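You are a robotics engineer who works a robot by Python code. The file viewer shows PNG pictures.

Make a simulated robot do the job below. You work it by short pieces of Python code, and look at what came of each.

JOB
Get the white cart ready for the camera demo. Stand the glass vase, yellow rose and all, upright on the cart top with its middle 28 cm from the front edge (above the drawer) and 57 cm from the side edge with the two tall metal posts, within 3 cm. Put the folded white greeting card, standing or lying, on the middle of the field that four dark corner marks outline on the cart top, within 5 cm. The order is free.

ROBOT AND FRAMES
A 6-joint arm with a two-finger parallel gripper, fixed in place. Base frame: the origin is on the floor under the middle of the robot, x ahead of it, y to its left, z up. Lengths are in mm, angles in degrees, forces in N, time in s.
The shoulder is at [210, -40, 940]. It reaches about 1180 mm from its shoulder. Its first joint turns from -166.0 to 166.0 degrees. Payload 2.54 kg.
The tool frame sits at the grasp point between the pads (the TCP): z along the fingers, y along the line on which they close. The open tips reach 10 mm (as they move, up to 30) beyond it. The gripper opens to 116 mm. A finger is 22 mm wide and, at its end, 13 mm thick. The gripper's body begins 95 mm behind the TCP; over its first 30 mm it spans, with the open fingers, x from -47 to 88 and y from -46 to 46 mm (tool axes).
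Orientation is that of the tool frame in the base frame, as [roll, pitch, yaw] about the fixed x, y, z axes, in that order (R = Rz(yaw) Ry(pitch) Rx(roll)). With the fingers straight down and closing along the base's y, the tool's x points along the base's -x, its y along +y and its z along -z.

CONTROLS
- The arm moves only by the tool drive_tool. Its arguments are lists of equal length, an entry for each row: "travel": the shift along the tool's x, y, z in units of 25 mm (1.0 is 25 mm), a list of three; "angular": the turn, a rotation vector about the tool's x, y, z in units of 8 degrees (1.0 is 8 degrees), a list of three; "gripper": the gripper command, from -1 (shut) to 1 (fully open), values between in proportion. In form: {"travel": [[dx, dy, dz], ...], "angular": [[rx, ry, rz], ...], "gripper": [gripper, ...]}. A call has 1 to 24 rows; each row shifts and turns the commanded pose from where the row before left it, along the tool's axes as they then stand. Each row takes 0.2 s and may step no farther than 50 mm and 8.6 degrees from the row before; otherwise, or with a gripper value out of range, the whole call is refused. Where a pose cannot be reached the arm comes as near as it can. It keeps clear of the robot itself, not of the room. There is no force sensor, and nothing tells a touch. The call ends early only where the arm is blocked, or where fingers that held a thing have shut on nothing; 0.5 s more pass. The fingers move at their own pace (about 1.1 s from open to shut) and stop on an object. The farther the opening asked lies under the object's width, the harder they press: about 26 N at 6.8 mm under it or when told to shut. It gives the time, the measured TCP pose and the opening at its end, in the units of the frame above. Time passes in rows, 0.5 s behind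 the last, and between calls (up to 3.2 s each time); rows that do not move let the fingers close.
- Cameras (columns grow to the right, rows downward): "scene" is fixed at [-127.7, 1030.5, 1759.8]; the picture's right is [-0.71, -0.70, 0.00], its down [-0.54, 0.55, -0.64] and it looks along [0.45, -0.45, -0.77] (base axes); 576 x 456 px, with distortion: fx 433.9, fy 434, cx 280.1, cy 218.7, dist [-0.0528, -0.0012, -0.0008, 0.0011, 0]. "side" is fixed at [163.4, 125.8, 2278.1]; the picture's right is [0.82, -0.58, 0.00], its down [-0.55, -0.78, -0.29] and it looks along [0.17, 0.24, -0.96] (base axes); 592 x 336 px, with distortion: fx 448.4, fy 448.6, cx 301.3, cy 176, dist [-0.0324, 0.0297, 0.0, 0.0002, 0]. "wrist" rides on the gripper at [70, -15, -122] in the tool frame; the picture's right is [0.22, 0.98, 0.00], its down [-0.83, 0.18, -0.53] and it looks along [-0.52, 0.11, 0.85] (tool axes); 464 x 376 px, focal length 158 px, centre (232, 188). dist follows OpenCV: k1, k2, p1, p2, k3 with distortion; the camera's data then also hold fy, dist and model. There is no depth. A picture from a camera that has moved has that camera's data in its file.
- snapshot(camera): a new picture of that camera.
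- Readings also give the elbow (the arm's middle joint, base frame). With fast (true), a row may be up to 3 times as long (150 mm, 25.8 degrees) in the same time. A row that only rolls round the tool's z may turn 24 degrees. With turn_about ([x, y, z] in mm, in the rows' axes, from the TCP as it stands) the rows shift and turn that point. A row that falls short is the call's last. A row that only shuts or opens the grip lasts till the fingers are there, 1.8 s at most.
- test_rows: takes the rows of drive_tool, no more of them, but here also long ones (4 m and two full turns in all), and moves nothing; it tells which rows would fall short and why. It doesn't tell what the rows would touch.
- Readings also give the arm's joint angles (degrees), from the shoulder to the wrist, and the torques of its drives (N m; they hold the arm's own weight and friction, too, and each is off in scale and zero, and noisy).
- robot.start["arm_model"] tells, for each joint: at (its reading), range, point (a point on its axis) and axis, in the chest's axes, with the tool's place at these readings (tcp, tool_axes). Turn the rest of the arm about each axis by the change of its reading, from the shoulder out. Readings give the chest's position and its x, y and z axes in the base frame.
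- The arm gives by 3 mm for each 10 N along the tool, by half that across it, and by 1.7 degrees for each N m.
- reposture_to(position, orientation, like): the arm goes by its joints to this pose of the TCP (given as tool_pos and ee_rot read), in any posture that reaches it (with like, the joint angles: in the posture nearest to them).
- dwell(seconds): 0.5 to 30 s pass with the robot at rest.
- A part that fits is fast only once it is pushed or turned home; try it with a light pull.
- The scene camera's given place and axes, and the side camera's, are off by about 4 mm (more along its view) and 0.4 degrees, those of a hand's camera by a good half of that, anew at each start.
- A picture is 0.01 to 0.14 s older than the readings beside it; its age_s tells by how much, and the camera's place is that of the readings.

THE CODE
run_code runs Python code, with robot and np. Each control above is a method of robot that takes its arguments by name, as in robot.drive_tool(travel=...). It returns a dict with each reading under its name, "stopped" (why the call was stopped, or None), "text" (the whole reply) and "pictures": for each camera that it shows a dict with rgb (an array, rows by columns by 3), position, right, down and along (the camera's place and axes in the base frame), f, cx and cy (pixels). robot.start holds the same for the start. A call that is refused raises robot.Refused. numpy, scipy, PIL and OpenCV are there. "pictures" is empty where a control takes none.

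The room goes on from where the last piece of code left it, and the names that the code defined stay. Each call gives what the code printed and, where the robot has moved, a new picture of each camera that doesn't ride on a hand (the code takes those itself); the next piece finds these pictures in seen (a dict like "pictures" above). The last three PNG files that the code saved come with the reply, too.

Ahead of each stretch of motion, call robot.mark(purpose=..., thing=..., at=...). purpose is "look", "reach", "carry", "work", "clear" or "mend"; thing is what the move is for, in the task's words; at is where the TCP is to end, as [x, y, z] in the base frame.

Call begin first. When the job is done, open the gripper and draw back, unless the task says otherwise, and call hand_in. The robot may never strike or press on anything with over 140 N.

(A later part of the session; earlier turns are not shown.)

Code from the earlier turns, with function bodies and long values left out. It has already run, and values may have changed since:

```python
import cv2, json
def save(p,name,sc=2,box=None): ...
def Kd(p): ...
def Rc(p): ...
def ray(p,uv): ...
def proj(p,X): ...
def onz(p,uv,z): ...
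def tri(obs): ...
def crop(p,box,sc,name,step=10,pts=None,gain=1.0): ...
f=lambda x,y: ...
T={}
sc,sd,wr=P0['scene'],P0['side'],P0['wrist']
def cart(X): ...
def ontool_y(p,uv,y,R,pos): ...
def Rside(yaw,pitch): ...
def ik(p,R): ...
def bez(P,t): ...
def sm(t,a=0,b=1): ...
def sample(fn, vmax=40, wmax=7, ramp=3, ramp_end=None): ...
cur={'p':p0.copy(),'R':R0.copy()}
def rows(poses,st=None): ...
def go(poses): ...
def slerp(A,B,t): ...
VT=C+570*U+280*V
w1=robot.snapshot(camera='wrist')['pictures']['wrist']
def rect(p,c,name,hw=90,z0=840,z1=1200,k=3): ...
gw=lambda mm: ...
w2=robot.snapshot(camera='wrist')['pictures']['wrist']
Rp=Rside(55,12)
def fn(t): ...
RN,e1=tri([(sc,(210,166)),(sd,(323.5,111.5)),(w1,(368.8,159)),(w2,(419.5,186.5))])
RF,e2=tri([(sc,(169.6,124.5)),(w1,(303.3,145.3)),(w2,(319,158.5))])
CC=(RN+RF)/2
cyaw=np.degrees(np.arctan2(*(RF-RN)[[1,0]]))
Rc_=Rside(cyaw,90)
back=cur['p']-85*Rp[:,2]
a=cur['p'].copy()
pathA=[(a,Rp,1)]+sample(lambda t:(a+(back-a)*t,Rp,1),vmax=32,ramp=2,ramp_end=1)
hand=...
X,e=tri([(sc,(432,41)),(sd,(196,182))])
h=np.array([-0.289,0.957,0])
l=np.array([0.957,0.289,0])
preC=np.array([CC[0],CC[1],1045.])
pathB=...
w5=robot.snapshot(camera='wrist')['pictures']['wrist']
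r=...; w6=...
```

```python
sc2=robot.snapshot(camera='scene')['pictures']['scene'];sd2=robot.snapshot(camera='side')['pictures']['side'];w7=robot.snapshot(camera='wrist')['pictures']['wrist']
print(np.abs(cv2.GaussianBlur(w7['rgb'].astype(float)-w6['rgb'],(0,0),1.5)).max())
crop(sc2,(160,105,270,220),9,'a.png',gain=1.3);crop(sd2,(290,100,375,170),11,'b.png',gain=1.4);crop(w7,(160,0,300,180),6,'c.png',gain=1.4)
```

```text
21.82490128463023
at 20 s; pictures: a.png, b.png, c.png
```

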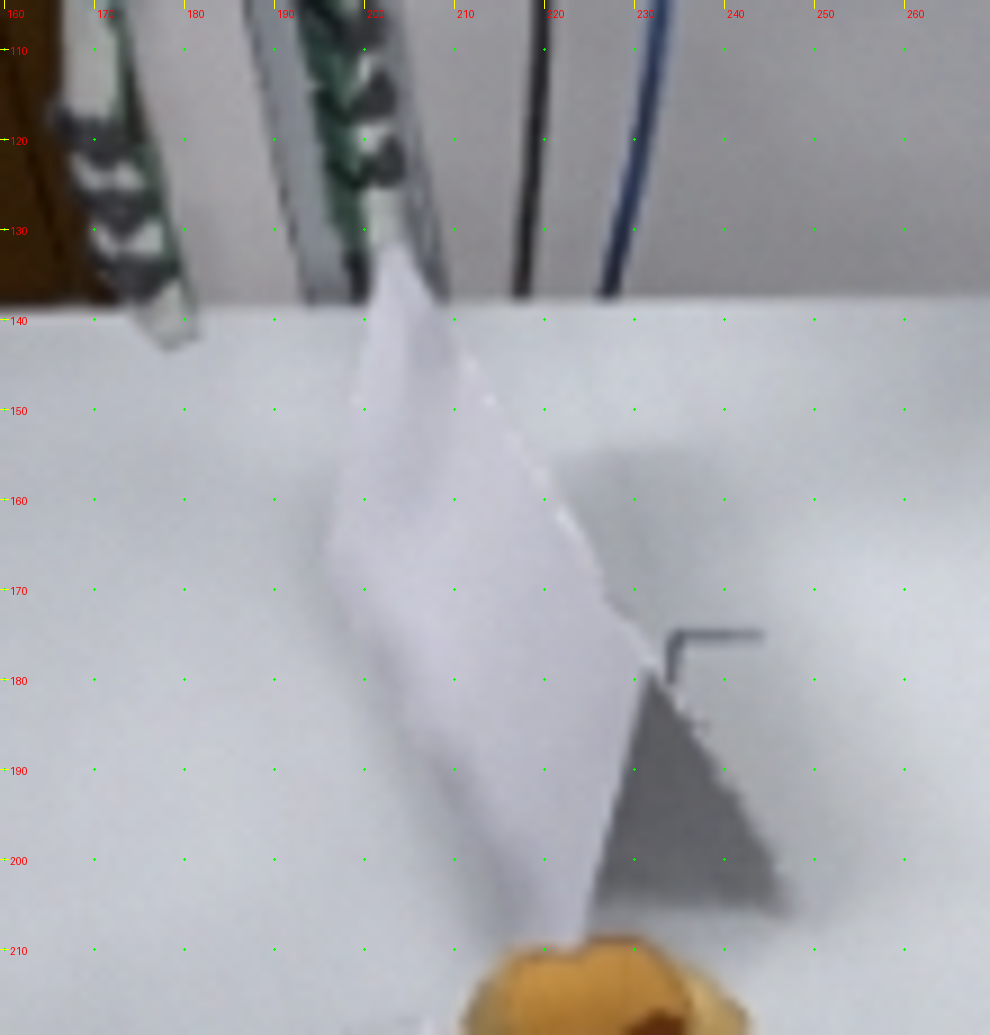

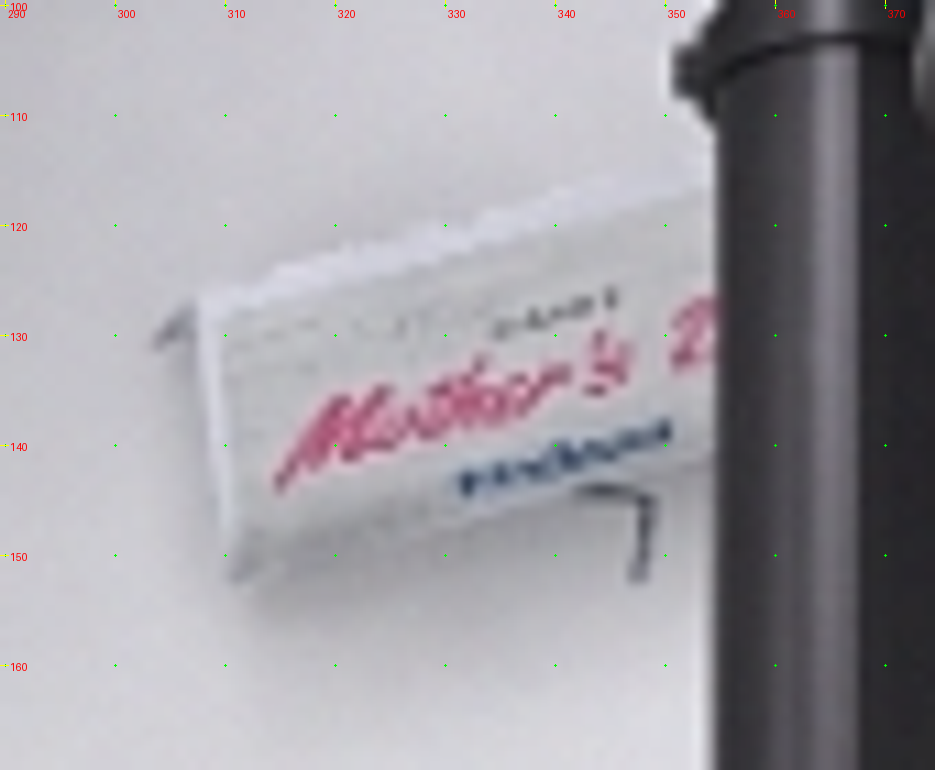

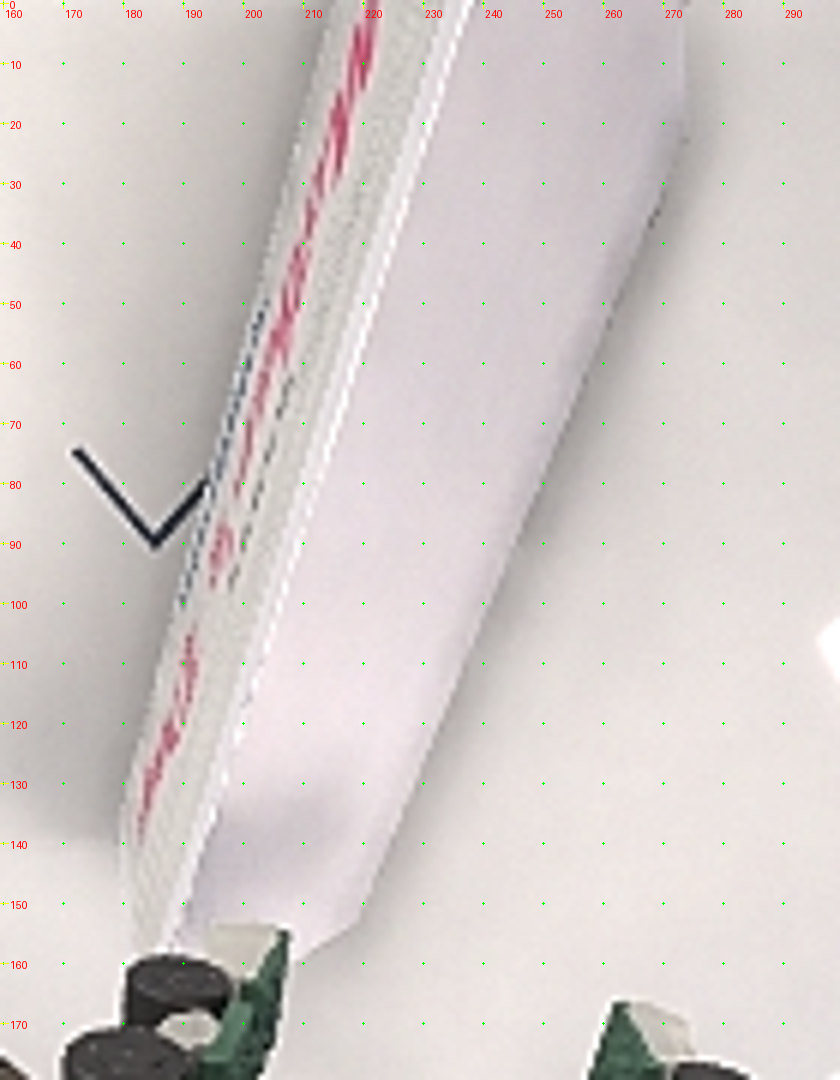

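```python
RN2,e=tri([(sc2,(232,178)),(sd2,(307.3,125.8))]);print(RN2,e)
print(onz(sc2,(203.5,131),986))
A_=onz(w7,(238,0),986);B_=onz(w7,(188,158),986);print(A_,B_,np.degrees(np.arctan2(*(B_-A_)[[1,0]])))
a1=onz(w7,(274,22),856);b1=onz(w7,(219,153),856);print(a1,b1,np.linalg.norm(b1-a1),np.degrees(np.arctan2(*(b1-a1)[[1,0]])))
a2=onz(w7,(214,0),856);b2=onz(w7,(179,138),856);print(a2,b2,np.degrees(np.arctan2(*(b2-a2)[[1,0]])),(b1+b2)/2)
d=(B_-A_)/np.linalg.norm(B_-A_);m=(a1+b1)/2
CC2=A_+d*((m-A_)@d);print(CC2)
# finger tip position at this opening
for uv in [(263,166.5),(207.5,154.5)]: print(ontool_y(w7,uv,27.9*(1 if uv[0]>230 else -1),cur['mR'],cur['mp']))
D=np.abs(cv2.GaussianBlur(w7['rgb'].astype(float)-w6['rgb'],(0,0),1.5)).max(2);print(D[:150,170:280].max(),np.unravel_index(D.argmax(),D.shape))
```

```text
[498.50886538 569.67236542 988.79438712] [array([-0.8, -0.4]), array([-0.3,  0.7])]
[693.57617888 501.57456472 986.        ]
[550.8996999  556.86091364 986.        ] [684.6580697 510.4530343 986.       ] -19.134375105280995
[525.84936121 609.26678213 856.        ] [722.89814045 540.85910131 856.        ] 208.58531154940542 -19.145014705460213
[512.40031072 525.0655185  856.        ] [699.40797402 462.26525597 856.        ] -18.562901746001845 [711.15305723 501.56217864 856.        ]
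[610.84276762 536.06348123 986.        ]
[12.  27.9 20.8]
[  7.8 -27.9  32.8]
16.45476539140382 (np.int64(109), np.int64(302))
at 20 s; pictures: none, as the robot has not moved
```

```python
L,e=tri([(sd2,(303.5,131)),(w7,(274,22))]);print(L,e)
Rr,e=tri([(sd2,(310.5,153)),(sc2,(248,206.5))]);print(Rr,e,np.linalg.norm(L-Rr))
print('side now',np.linalg.norm(onz(sd2,(303.5,131),856)-onz(sd2,(310.5,153),856)),'before',np.linalg.norm(onz(sd,(317.3,120),856)-onz(sd,(326,136),856)))
print('w1',onz(w1,(391,88.7),856),onz(w1,(410,98.5),856))
print('mark',onz(w7,(185.3,90.3),856))
def cardpts(c,yaw,half,h,Ln=212):
    d=np.array([np.cos(np.radians(yaw)),np.sin(np.radians(yaw)),0]);n=np.array([-d[1],d[0],0]);c=np.array([c[0],c[1],856.])
    P=[]
    for sg in(-1,1):
        e=c+sg*d*Ln/2
        for t in np.linspace(0,1,5): P+=[e+n*half*t+[0,0,h*(1-t)],e-n*half*t+[0,0,h*(1-t)]]
    for t in np.linspace(-1,1,9): P+=[c+d*t*Ln/2+[0,0,h],c+d*t*Ln/2+n*half,c+d*t*Ln/2-n*half]
    return np.array(P)
Pn=cardpts((604,538),-19.1,41,128)
crop(sc2,(160,105,270,220),8,'a.png',gain=1.3,pts=proj(sc2,Pn),step=50);crop(sd2,(290,100,375,170),10,'b.png',gain=1.4,pts=proj(sd2,Pn),step=50);crop(w7,(160,0,300,180),5,'c.png',gain=1.4,pts=proj(w7,Pn),step=50)
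```

```text
[519.32276653 614.58303091 833.69374936] [array([0.4, 0.3]), array([ 1.1, -0.4])]
[487.98554168 530.8202096  854.8736589 ] [array([ 0.2, -0.4]), array([0.5, 0.2])] 91.90658552088452
side now 83.36672949233626 before 66.08341780215565
w1 [564.87605436 539.47647511 856.        ] [572.40893835 604.66289173 856.        ]
mark [618.83471987 479.94543262 856.        ]
at 20 s; pictures: a.png, b.png, c.png
```

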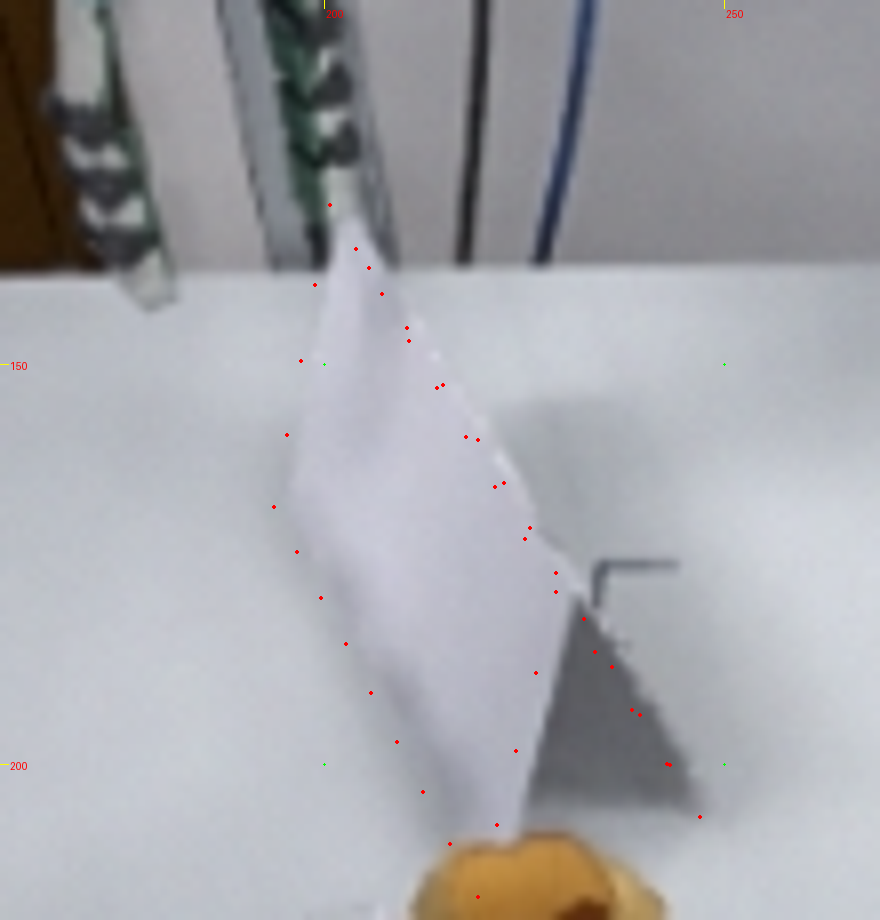

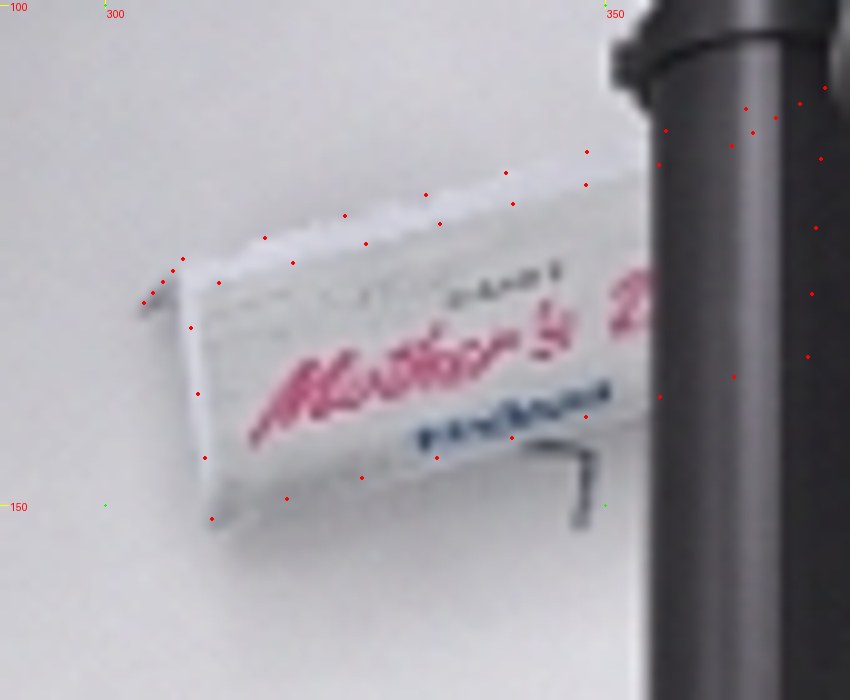

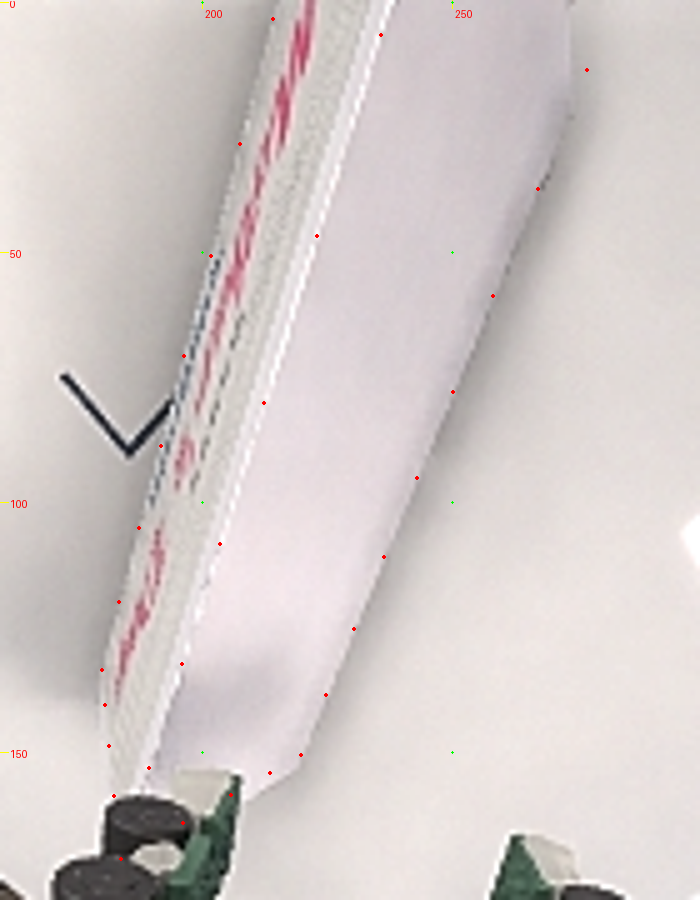

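```python
Gc=np.array([604.5,538.5,989.]);Rc2=Rside(-19.1,90)
a=cur['p'].copy();Ra=cur['R'].copy()
path=sample(lambda t:(bez([a,[625,535,1046],[Gc[0],Gc[1],1036],Gc],t),slerp(Ra,Rc2,min(1,t/0.6)),gw(56-12*sm(t,0.6,1))),vmax=26,wmax=5,ramp=1,ramp_end=2)
print([q.round(0).tolist() for q,_,_ in path])
robot.mark(purpose='reach',thing='folded white greeting card',at=Gc.tolist())
r=go(path)
w8=robot.snapshot(camera='wrist')['pictures']['wrist']
crop(w8,(80,0,400,300),4,'a.png',step=40,pts=proj(w8,Pn[20:]))
```

```text
[[669.0, 560.0, 1045.0], [650.0, 551.0, 1044.0], [631.0, 543.0, 1040.0], [615.0, 539.0, 1029.0], [606.0, 538.0, 1010.0], [605.0, 538.0, 996.0], [604.0, 538.0, 989.0]]
clock: 21.9
tool_pos: [606.6, 535.8, 989.5]
ee_rot: [-179.9, 0.3, 160.9]
width: 42.9
joint angles: [-55.5, 28.7, 0.0, 103.8, -0.1, 89.9, 74.6]
joint torques: [1.84, -31.09, -1.31, -15.96, 0.0, -0.08, 0.0]
elbow: [330.5, 131.9, 1331.5]
joints allow a turn about the tool's z of: [90.0, -240.0]
chest position: [210.5, 0.6, 939.4]
chest axes: [[1.0, 0.0, -0.0007], [0.0, 1.0, -0.0014], [0.0007, 0.0014, 1.0]]
err [ 2.1 -2.7  0.5] [-0.19 -0.25 -0.  ]
at 22 s; pictures: scene, side, a.png
```

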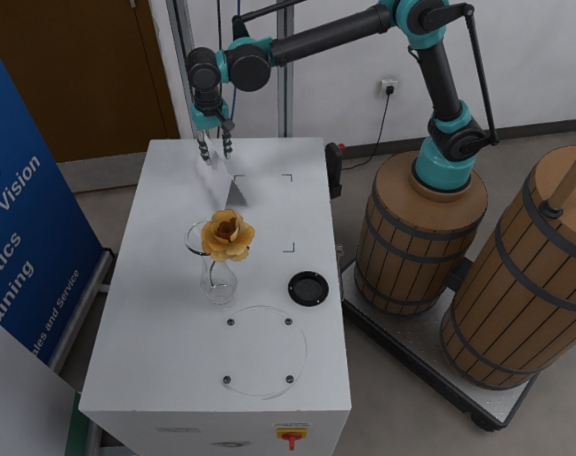

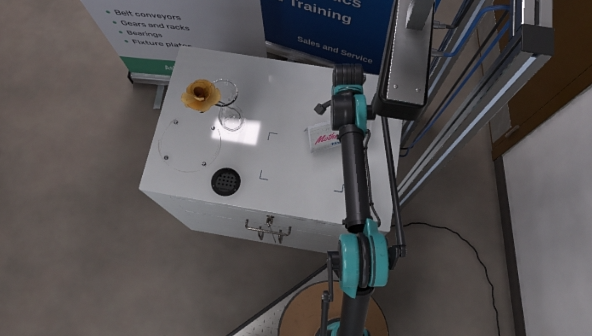

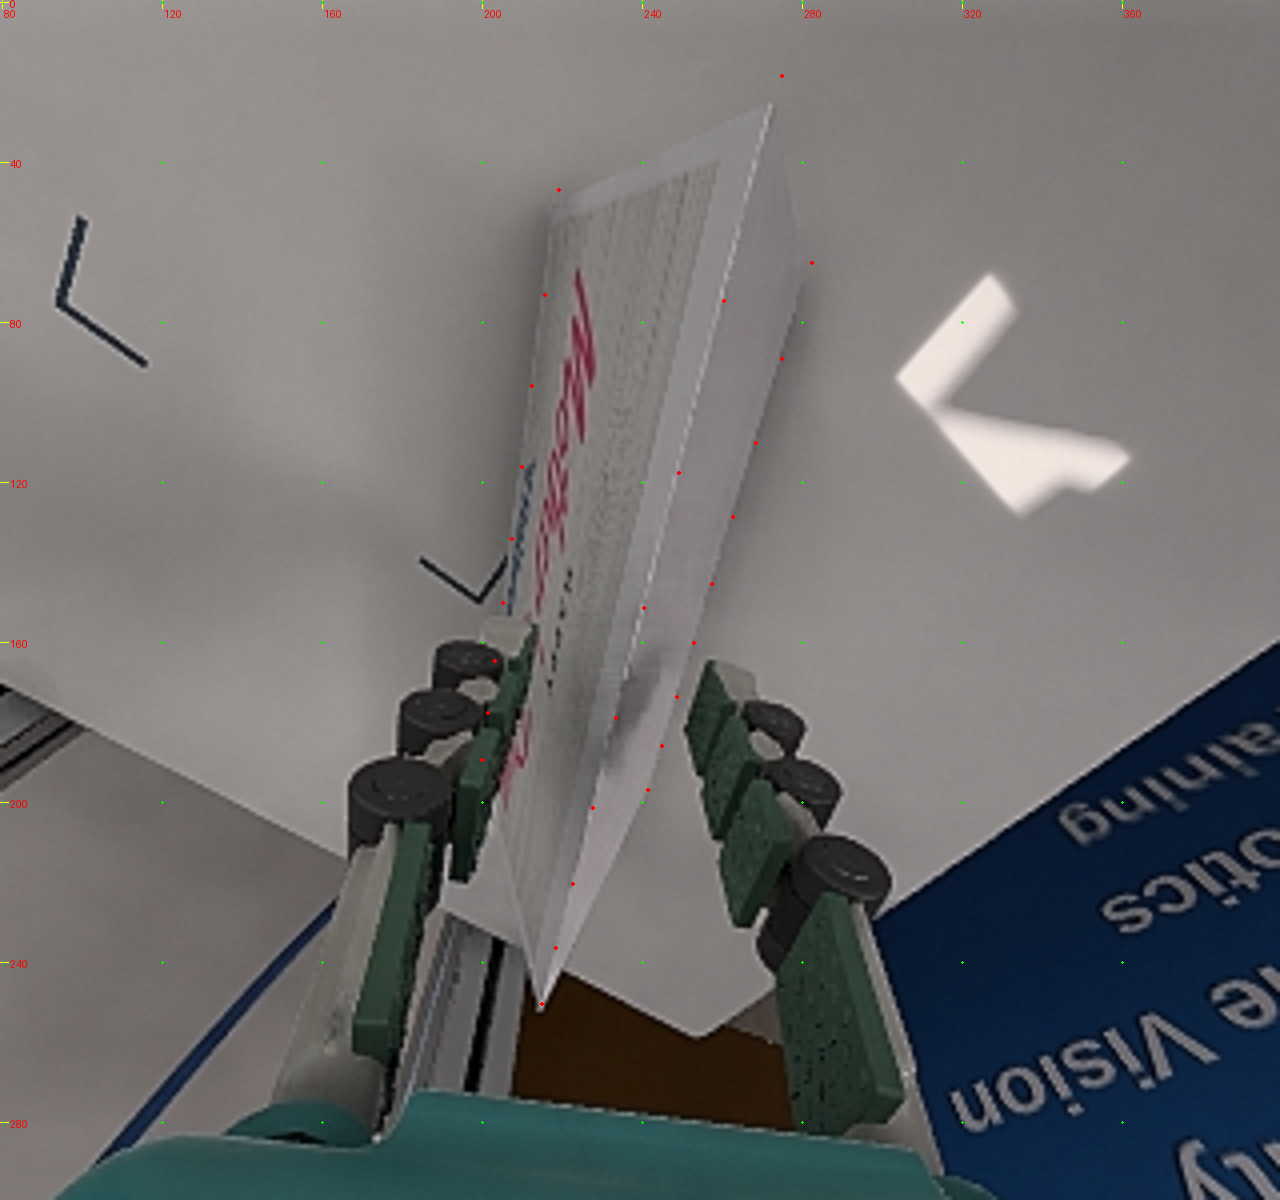

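```python
r=go([(Gc,Rc2,-1)])
w9=robot.snapshot(camera='wrist')['pictures']['wrist']
crop(w9,(80,0,400,300),4,'a.png',step=40,pts=proj(w9,Pn[20:]))
crop(robot.snapshot(camera='scene')['pictures']['scene'],(160,105,270,220),8,'b.png',gain=1.3)
```

```text
clock: 23.0
tool_pos: [606.2, 536.2, 992.9]
ee_rot: [-179.8, 0.0, 161.0]
width: 1.2
joint angles: [-55.5, 28.8, 0.0, 103.2, -0.1, 90.1, 74.6]
joint torques: [3.57, -28.96, -1.22, -11.85, -0.41, -0.16, -0.01]
elbow: [330.9, 138.4, 1328.2]
joints allow a turn about the tool's z of: [90.0, -240.0]
chest position: [210.3, 0.2, 939.5]
chest axes: [[1.0, 0.0, -0.0005], [0.0, 1.0, -0.001], [0.0005, 0.001, 1.0]]
err [ 1.7 -2.3  3.9] [-0.19  0.07  0.1 ]
at 23 s; pictures: scene, side, a.png, b.png
```

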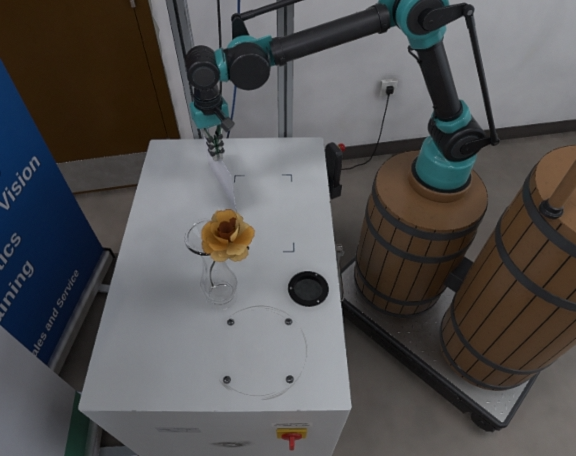

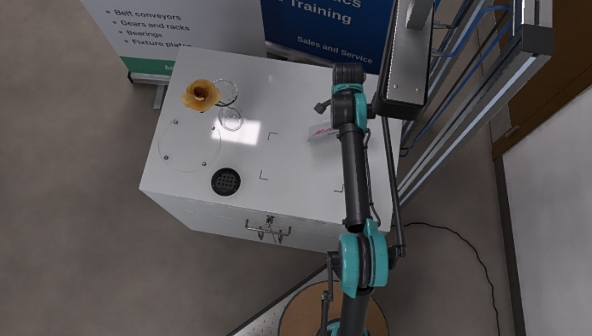

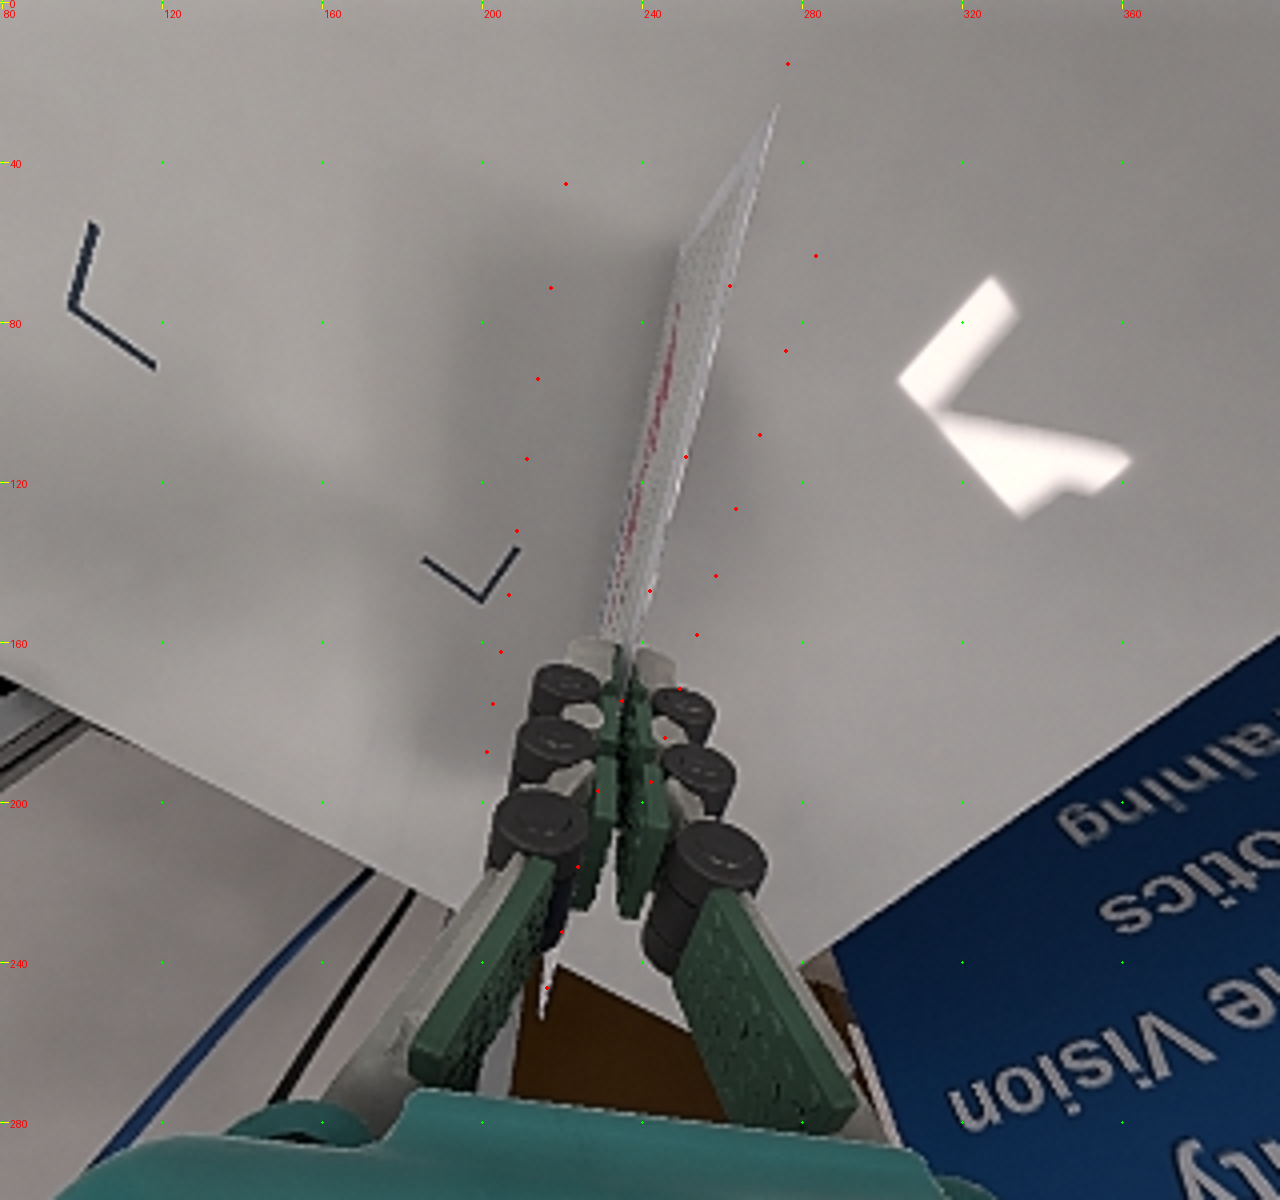

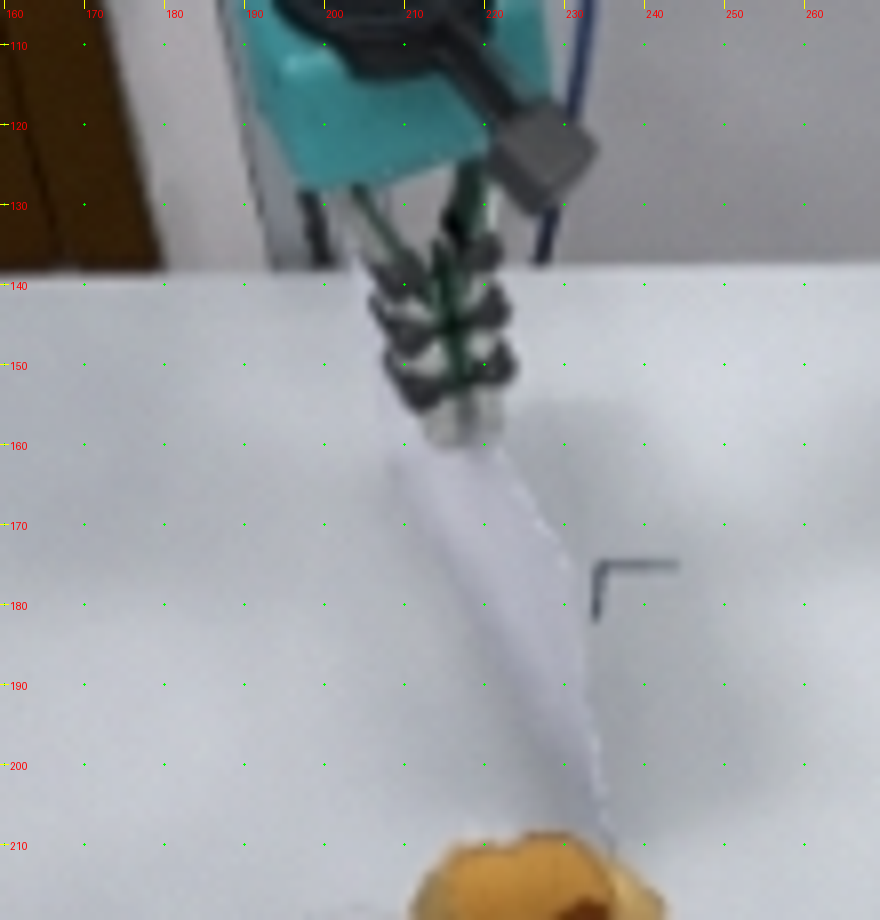

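```python
print(onz(w9,(199.7,149.7),856),onz(w9,(97,76),856),(onz(w9,(274,25.5),990)+onz(w9,(215,254),990))/2)
FC=np.mean([T[k] for k in T if k.startswith('mark')],0);print(FC)
Pc=np.array([FC[0]+1,FC[1],995.]);Rc3=Rside(-45,90)
a=cur['p'].copy()
path=sample(lambda t:(bez([a,a+[0,0,48],Pc+[0,0,42],Pc],t),slerp(Rc2,Rc3,sm(t,0.1,0.9)),-1),vmax=26,wmax=5,ramp=2,ramp_end=3)
print([q.round(0).tolist() for q,_,_ in path])
robot.mark(purpose='carry',thing='folded white greeting card',at=Pc.tolist())
r=go(path)
w10=robot.snapshot(camera='wrist')['pictures']['wrist']
crop(w10,(0,0,464,376),3,'a.png',step=40,pts=proj(w10,[T[k] for k in T if k.startswith('mark')]))
```

```text
[616.93519277 478.47492638 856.        ] [501.78322232 364.14874617 856.        ] [609.866228  535.6512463 990.       ]
[451.97846171 516.61312207 855.72855501]
[[603.0, 538.0, 997.0], [593.0, 537.0, 1010.0], [570.0, 534.0, 1020.0], [547.0, 530.0, 1025.0], [524.0, 527.0, 1026.0], [502.0, 524.0, 1024.0], [478.0, 520.0, 1019.0], [462.0, 518.0, 1011.0], [454.0, 517.0, 1001.0], [453.0, 517.0, 995.0]]
clock: 25.4
tool_pos: [453.0, 515.5, 997.2]
ee_rot: [-179.8, 0.2, 135.1]
width: 1.2
joint angles: [-66.4, 17.1, 0.0, 108.0, -0.1, 90.2, 111.3]
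joint torques: [2.05, -25.09, -1.15, -16.03, 0.08, -0.14, -0.05]
elbow: [259.8, 78.9, 1366.5]
joints allow a turn about the tool's z of: [60.0, -280.0]
chest position: [210.4, 0.4, 939.5]
chest axes: [[1.0, 0.0, -0.0006], [0.0, 1.0, -0.0012], [0.0006, 0.0012, 1.0]]
err [ 0.  -1.1  2.2] [-0.28 -0.    0.1 ]
at 25 s; pictures: scene, side, a.png
```

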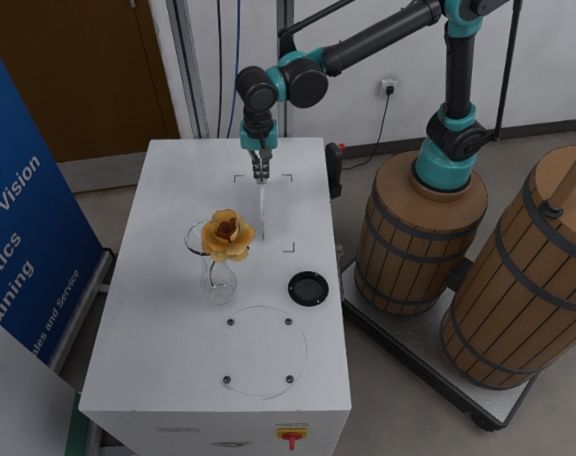

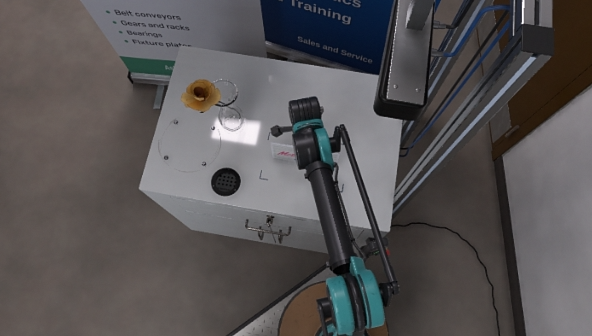

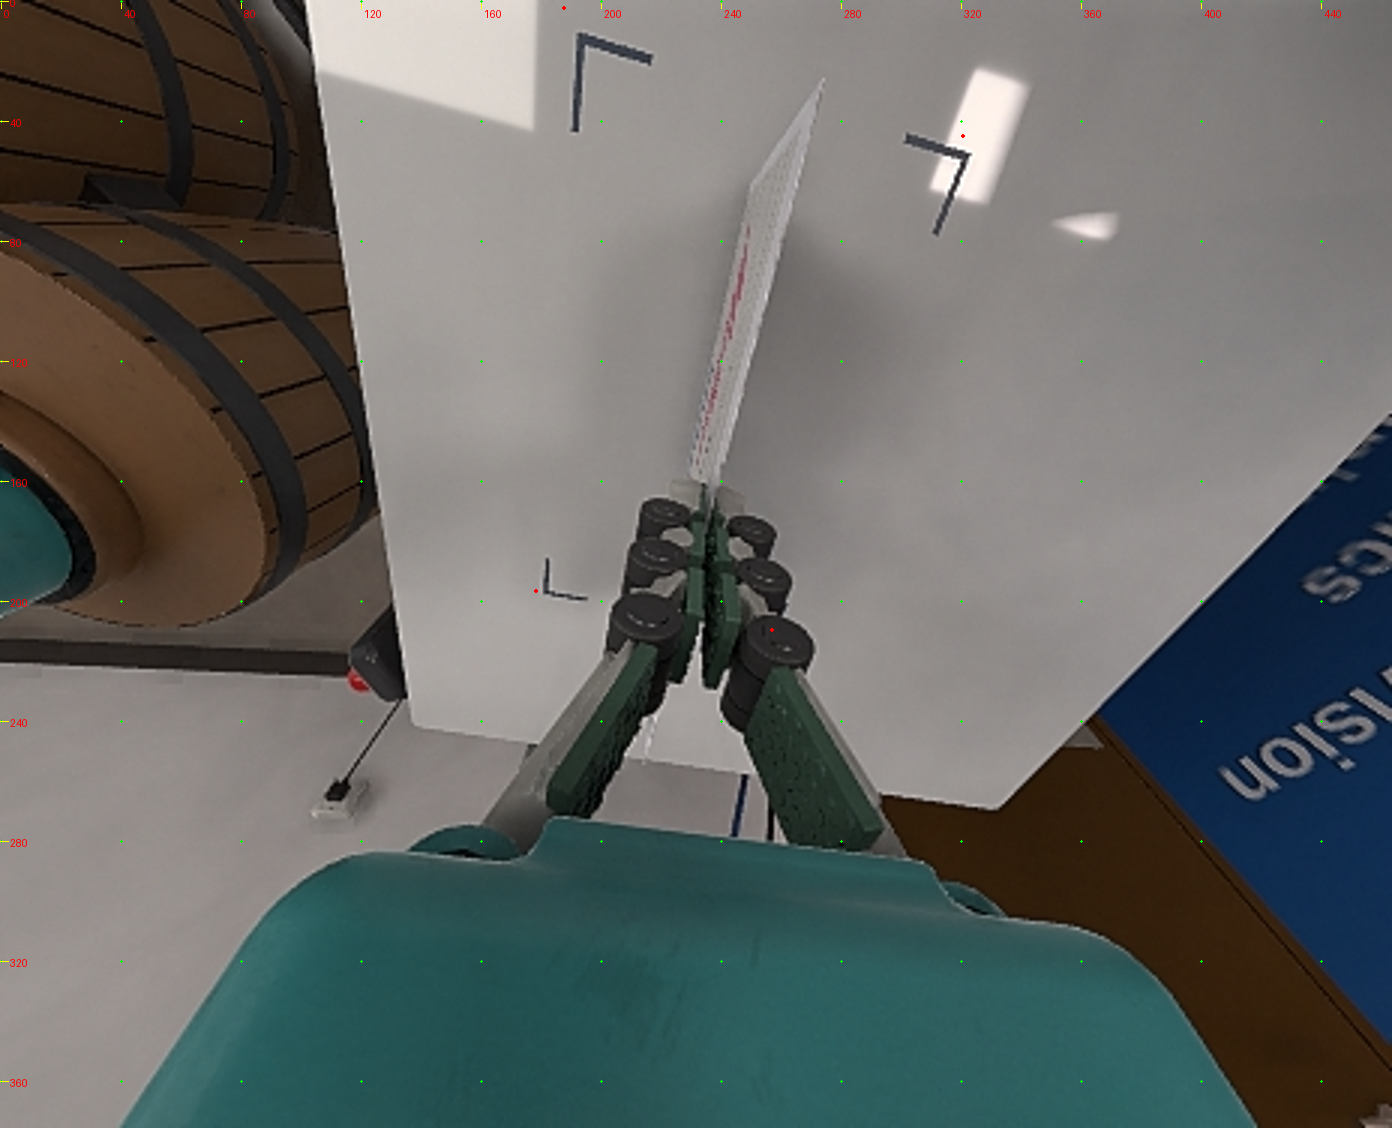

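```python
Pc2=Pc+[0,0,-2.5]
r=go([(Pc2,Rc3,-1),(Pc2,Rc3,gw(15))])
w11=robot.snapshot(camera='wrist')['pictures']['wrist']
crop(w11,(80,0,400,300),4,'a.png',step=40)
crop(robot.snapshot(camera='scene')['pictures']['scene'],(210,145,320,260),8,'b.png',gain=1.3)
```

```text
clock: 26.3
tool_pos: [455.2, 517.0, 994.5]
ee_rot: [-179.7, 0.1, 135.2]
width: 15.5
joint angles: [-66.3, 17.4, 0.0, 108.4, 0.0, 90.3, 111.2]
joint torques: [1.6, -25.06, -0.99, -15.44, -0.05, -0.09, 0.01]
elbow: [265.2, 81.6, 1364.4]
joints allow a turn about the tool's z of: [60.0, -280.0]
chest position: [210.4, 0.4, 939.5]
chest axes: [[1.0, 0.0, -0.0006], [0.0, 1.0, -0.0012], [0.0006, 0.0012, 1.0]]
err [2.2 0.4 2. ] [-0.28  0.14  0.2 ]
at 26 s; pictures: scene, side, a.png, b.png
```

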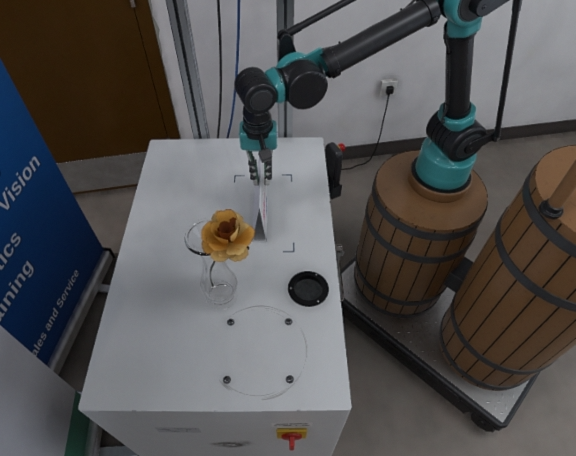

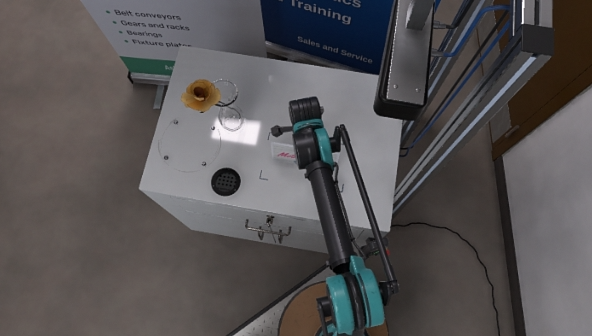

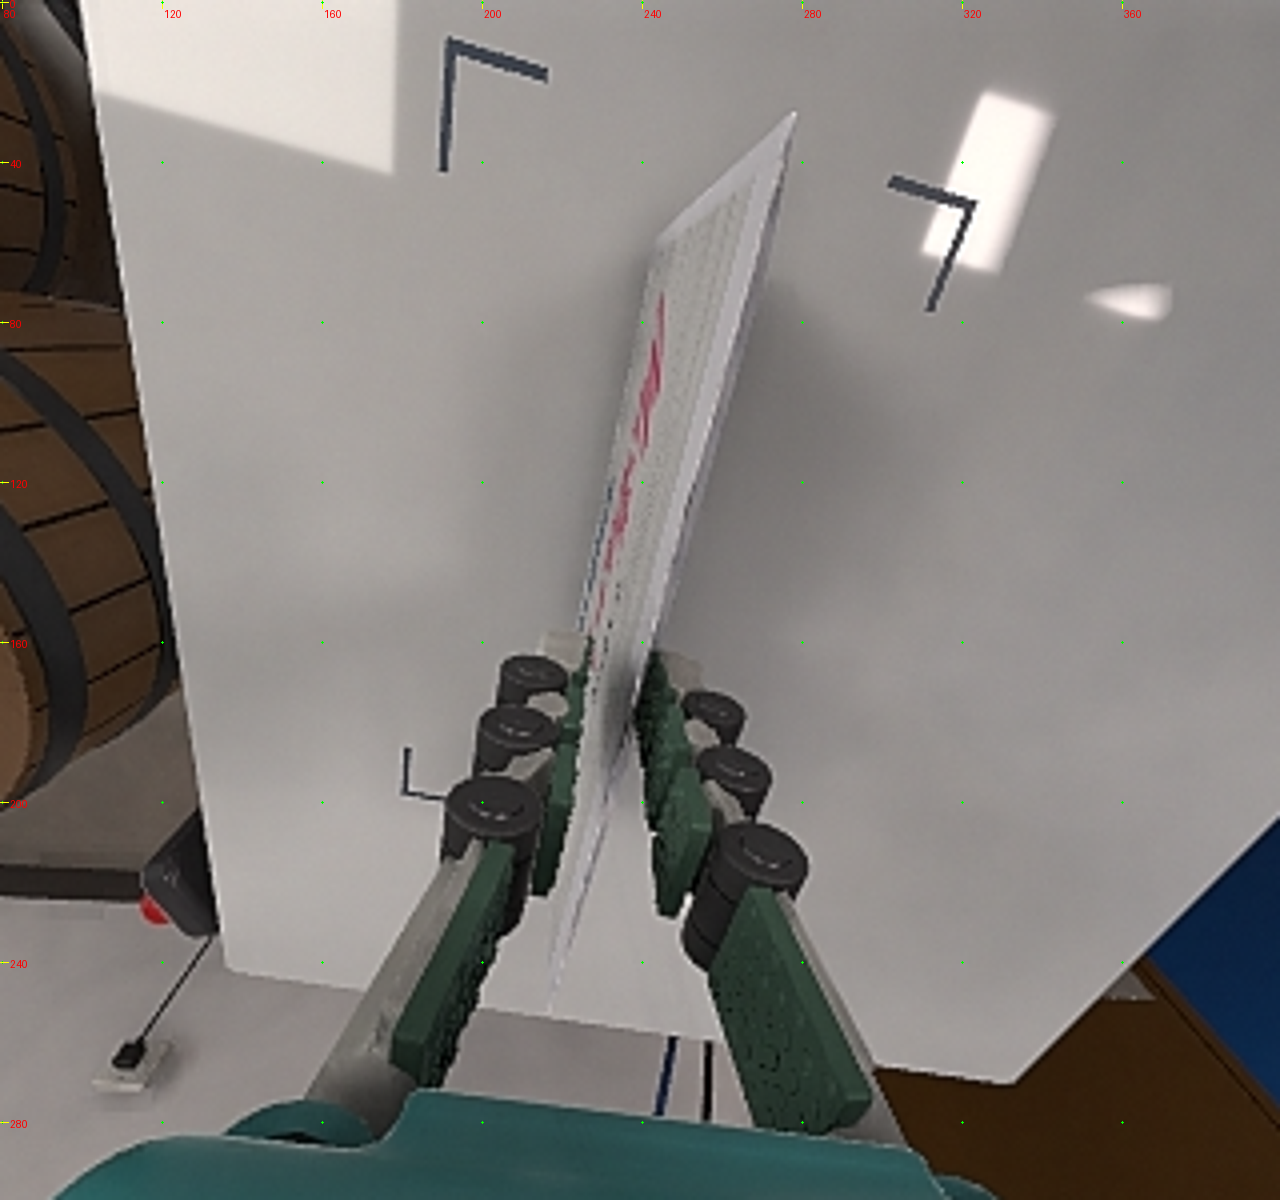

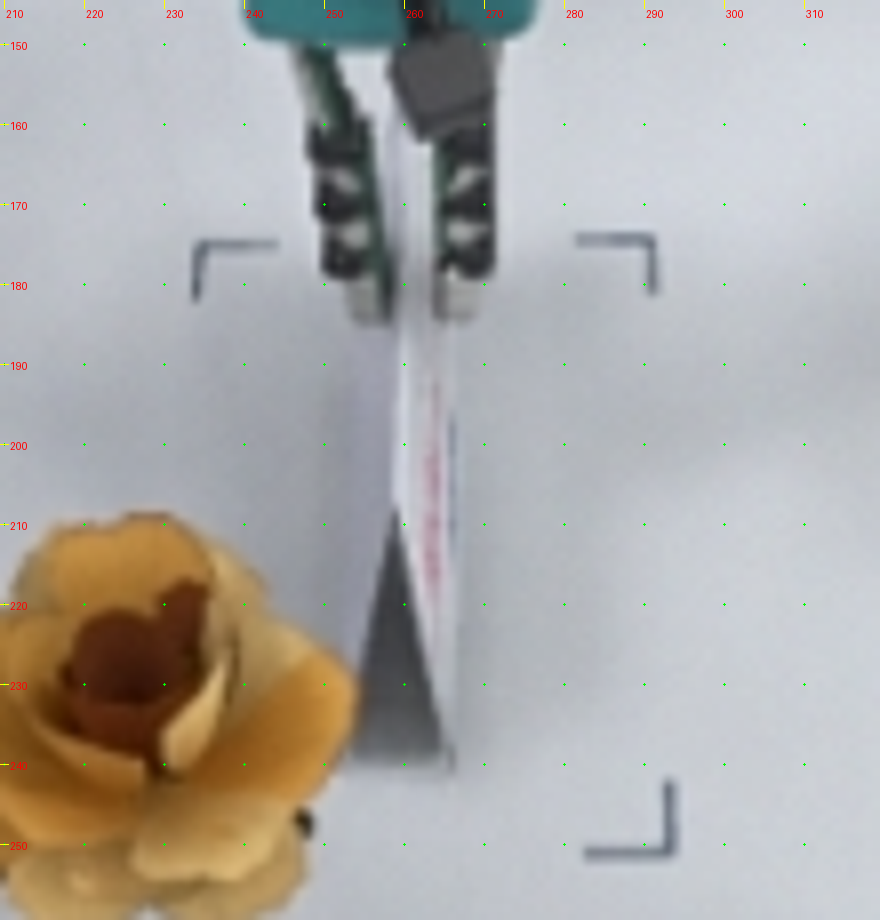

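```python
a=cur['p'].copy();E=np.array([375,400,1130.])
path=[(a,Rc3,gw(50))]+sample(lambda t:(bez([a,a+[0,0,70],a+[0,0,125],E],t),Rc3,gw(60+56*min(1,t/0.4))),vmax=38,ramp=2,ramp_end=2)
robot.mark(purpose='clear',thing='folded white greeting card',at=E.tolist())
r=go(path)
w12=robot.snapshot(camera='wrist')['pictures']['wrist'];sc3=robot.snapshot(camera='scene')['pictures']['scene'];sd3=robot.snapshot(camera='side')['pictures']['side']
ring=[VT+[37*np.cos(t),37*np.sin(t),0] for t in np.linspace(0,6.28,16)]+[VT+[44*np.cos(t),44*np.sin(t),232] for t in np.linspace(0,6.28,16)]+[FC]
crop(sc3,(170,150,320,330),6,'a.png',gain=1.3,pts=proj(sc3,ring));crop(sd3,(170,60,370,210),6,'b.png',gain=1.3,pts=proj(sd3,ring));crop(w12,(0,0,464,376),3,'c.png',step=40)
```

```text
clock: 29.7
tool_pos: [375.7, 399.3, 1132.3]
ee_rot: [-179.9, -0.4, 135.1]
width: 115.9
joint angles: [-69.2, -3.4, 0.0, 91.0, 0.3, 89.9, 114.1]
joint torques: [2.35, -14.75, -1.1, -16.14, 0.08, -0.03, -0.09]
elbow: [202.0, -65.4, 1387.4]
joints allow a turn about the tool's z of: [50.0, -280.0]
chest position: [210.0, 0.2, 939.8]
chest axes: [[1.0, 0.0, -0.0005], [0.0, 1.0, -0.0006], [0.0005, 0.0006, 1.0]]
err [ 0.7 -0.7  2.3] [0.21 0.35 0.1 ]
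at 30 s; pictures: scene, side, a.png, b.png, c.png
```

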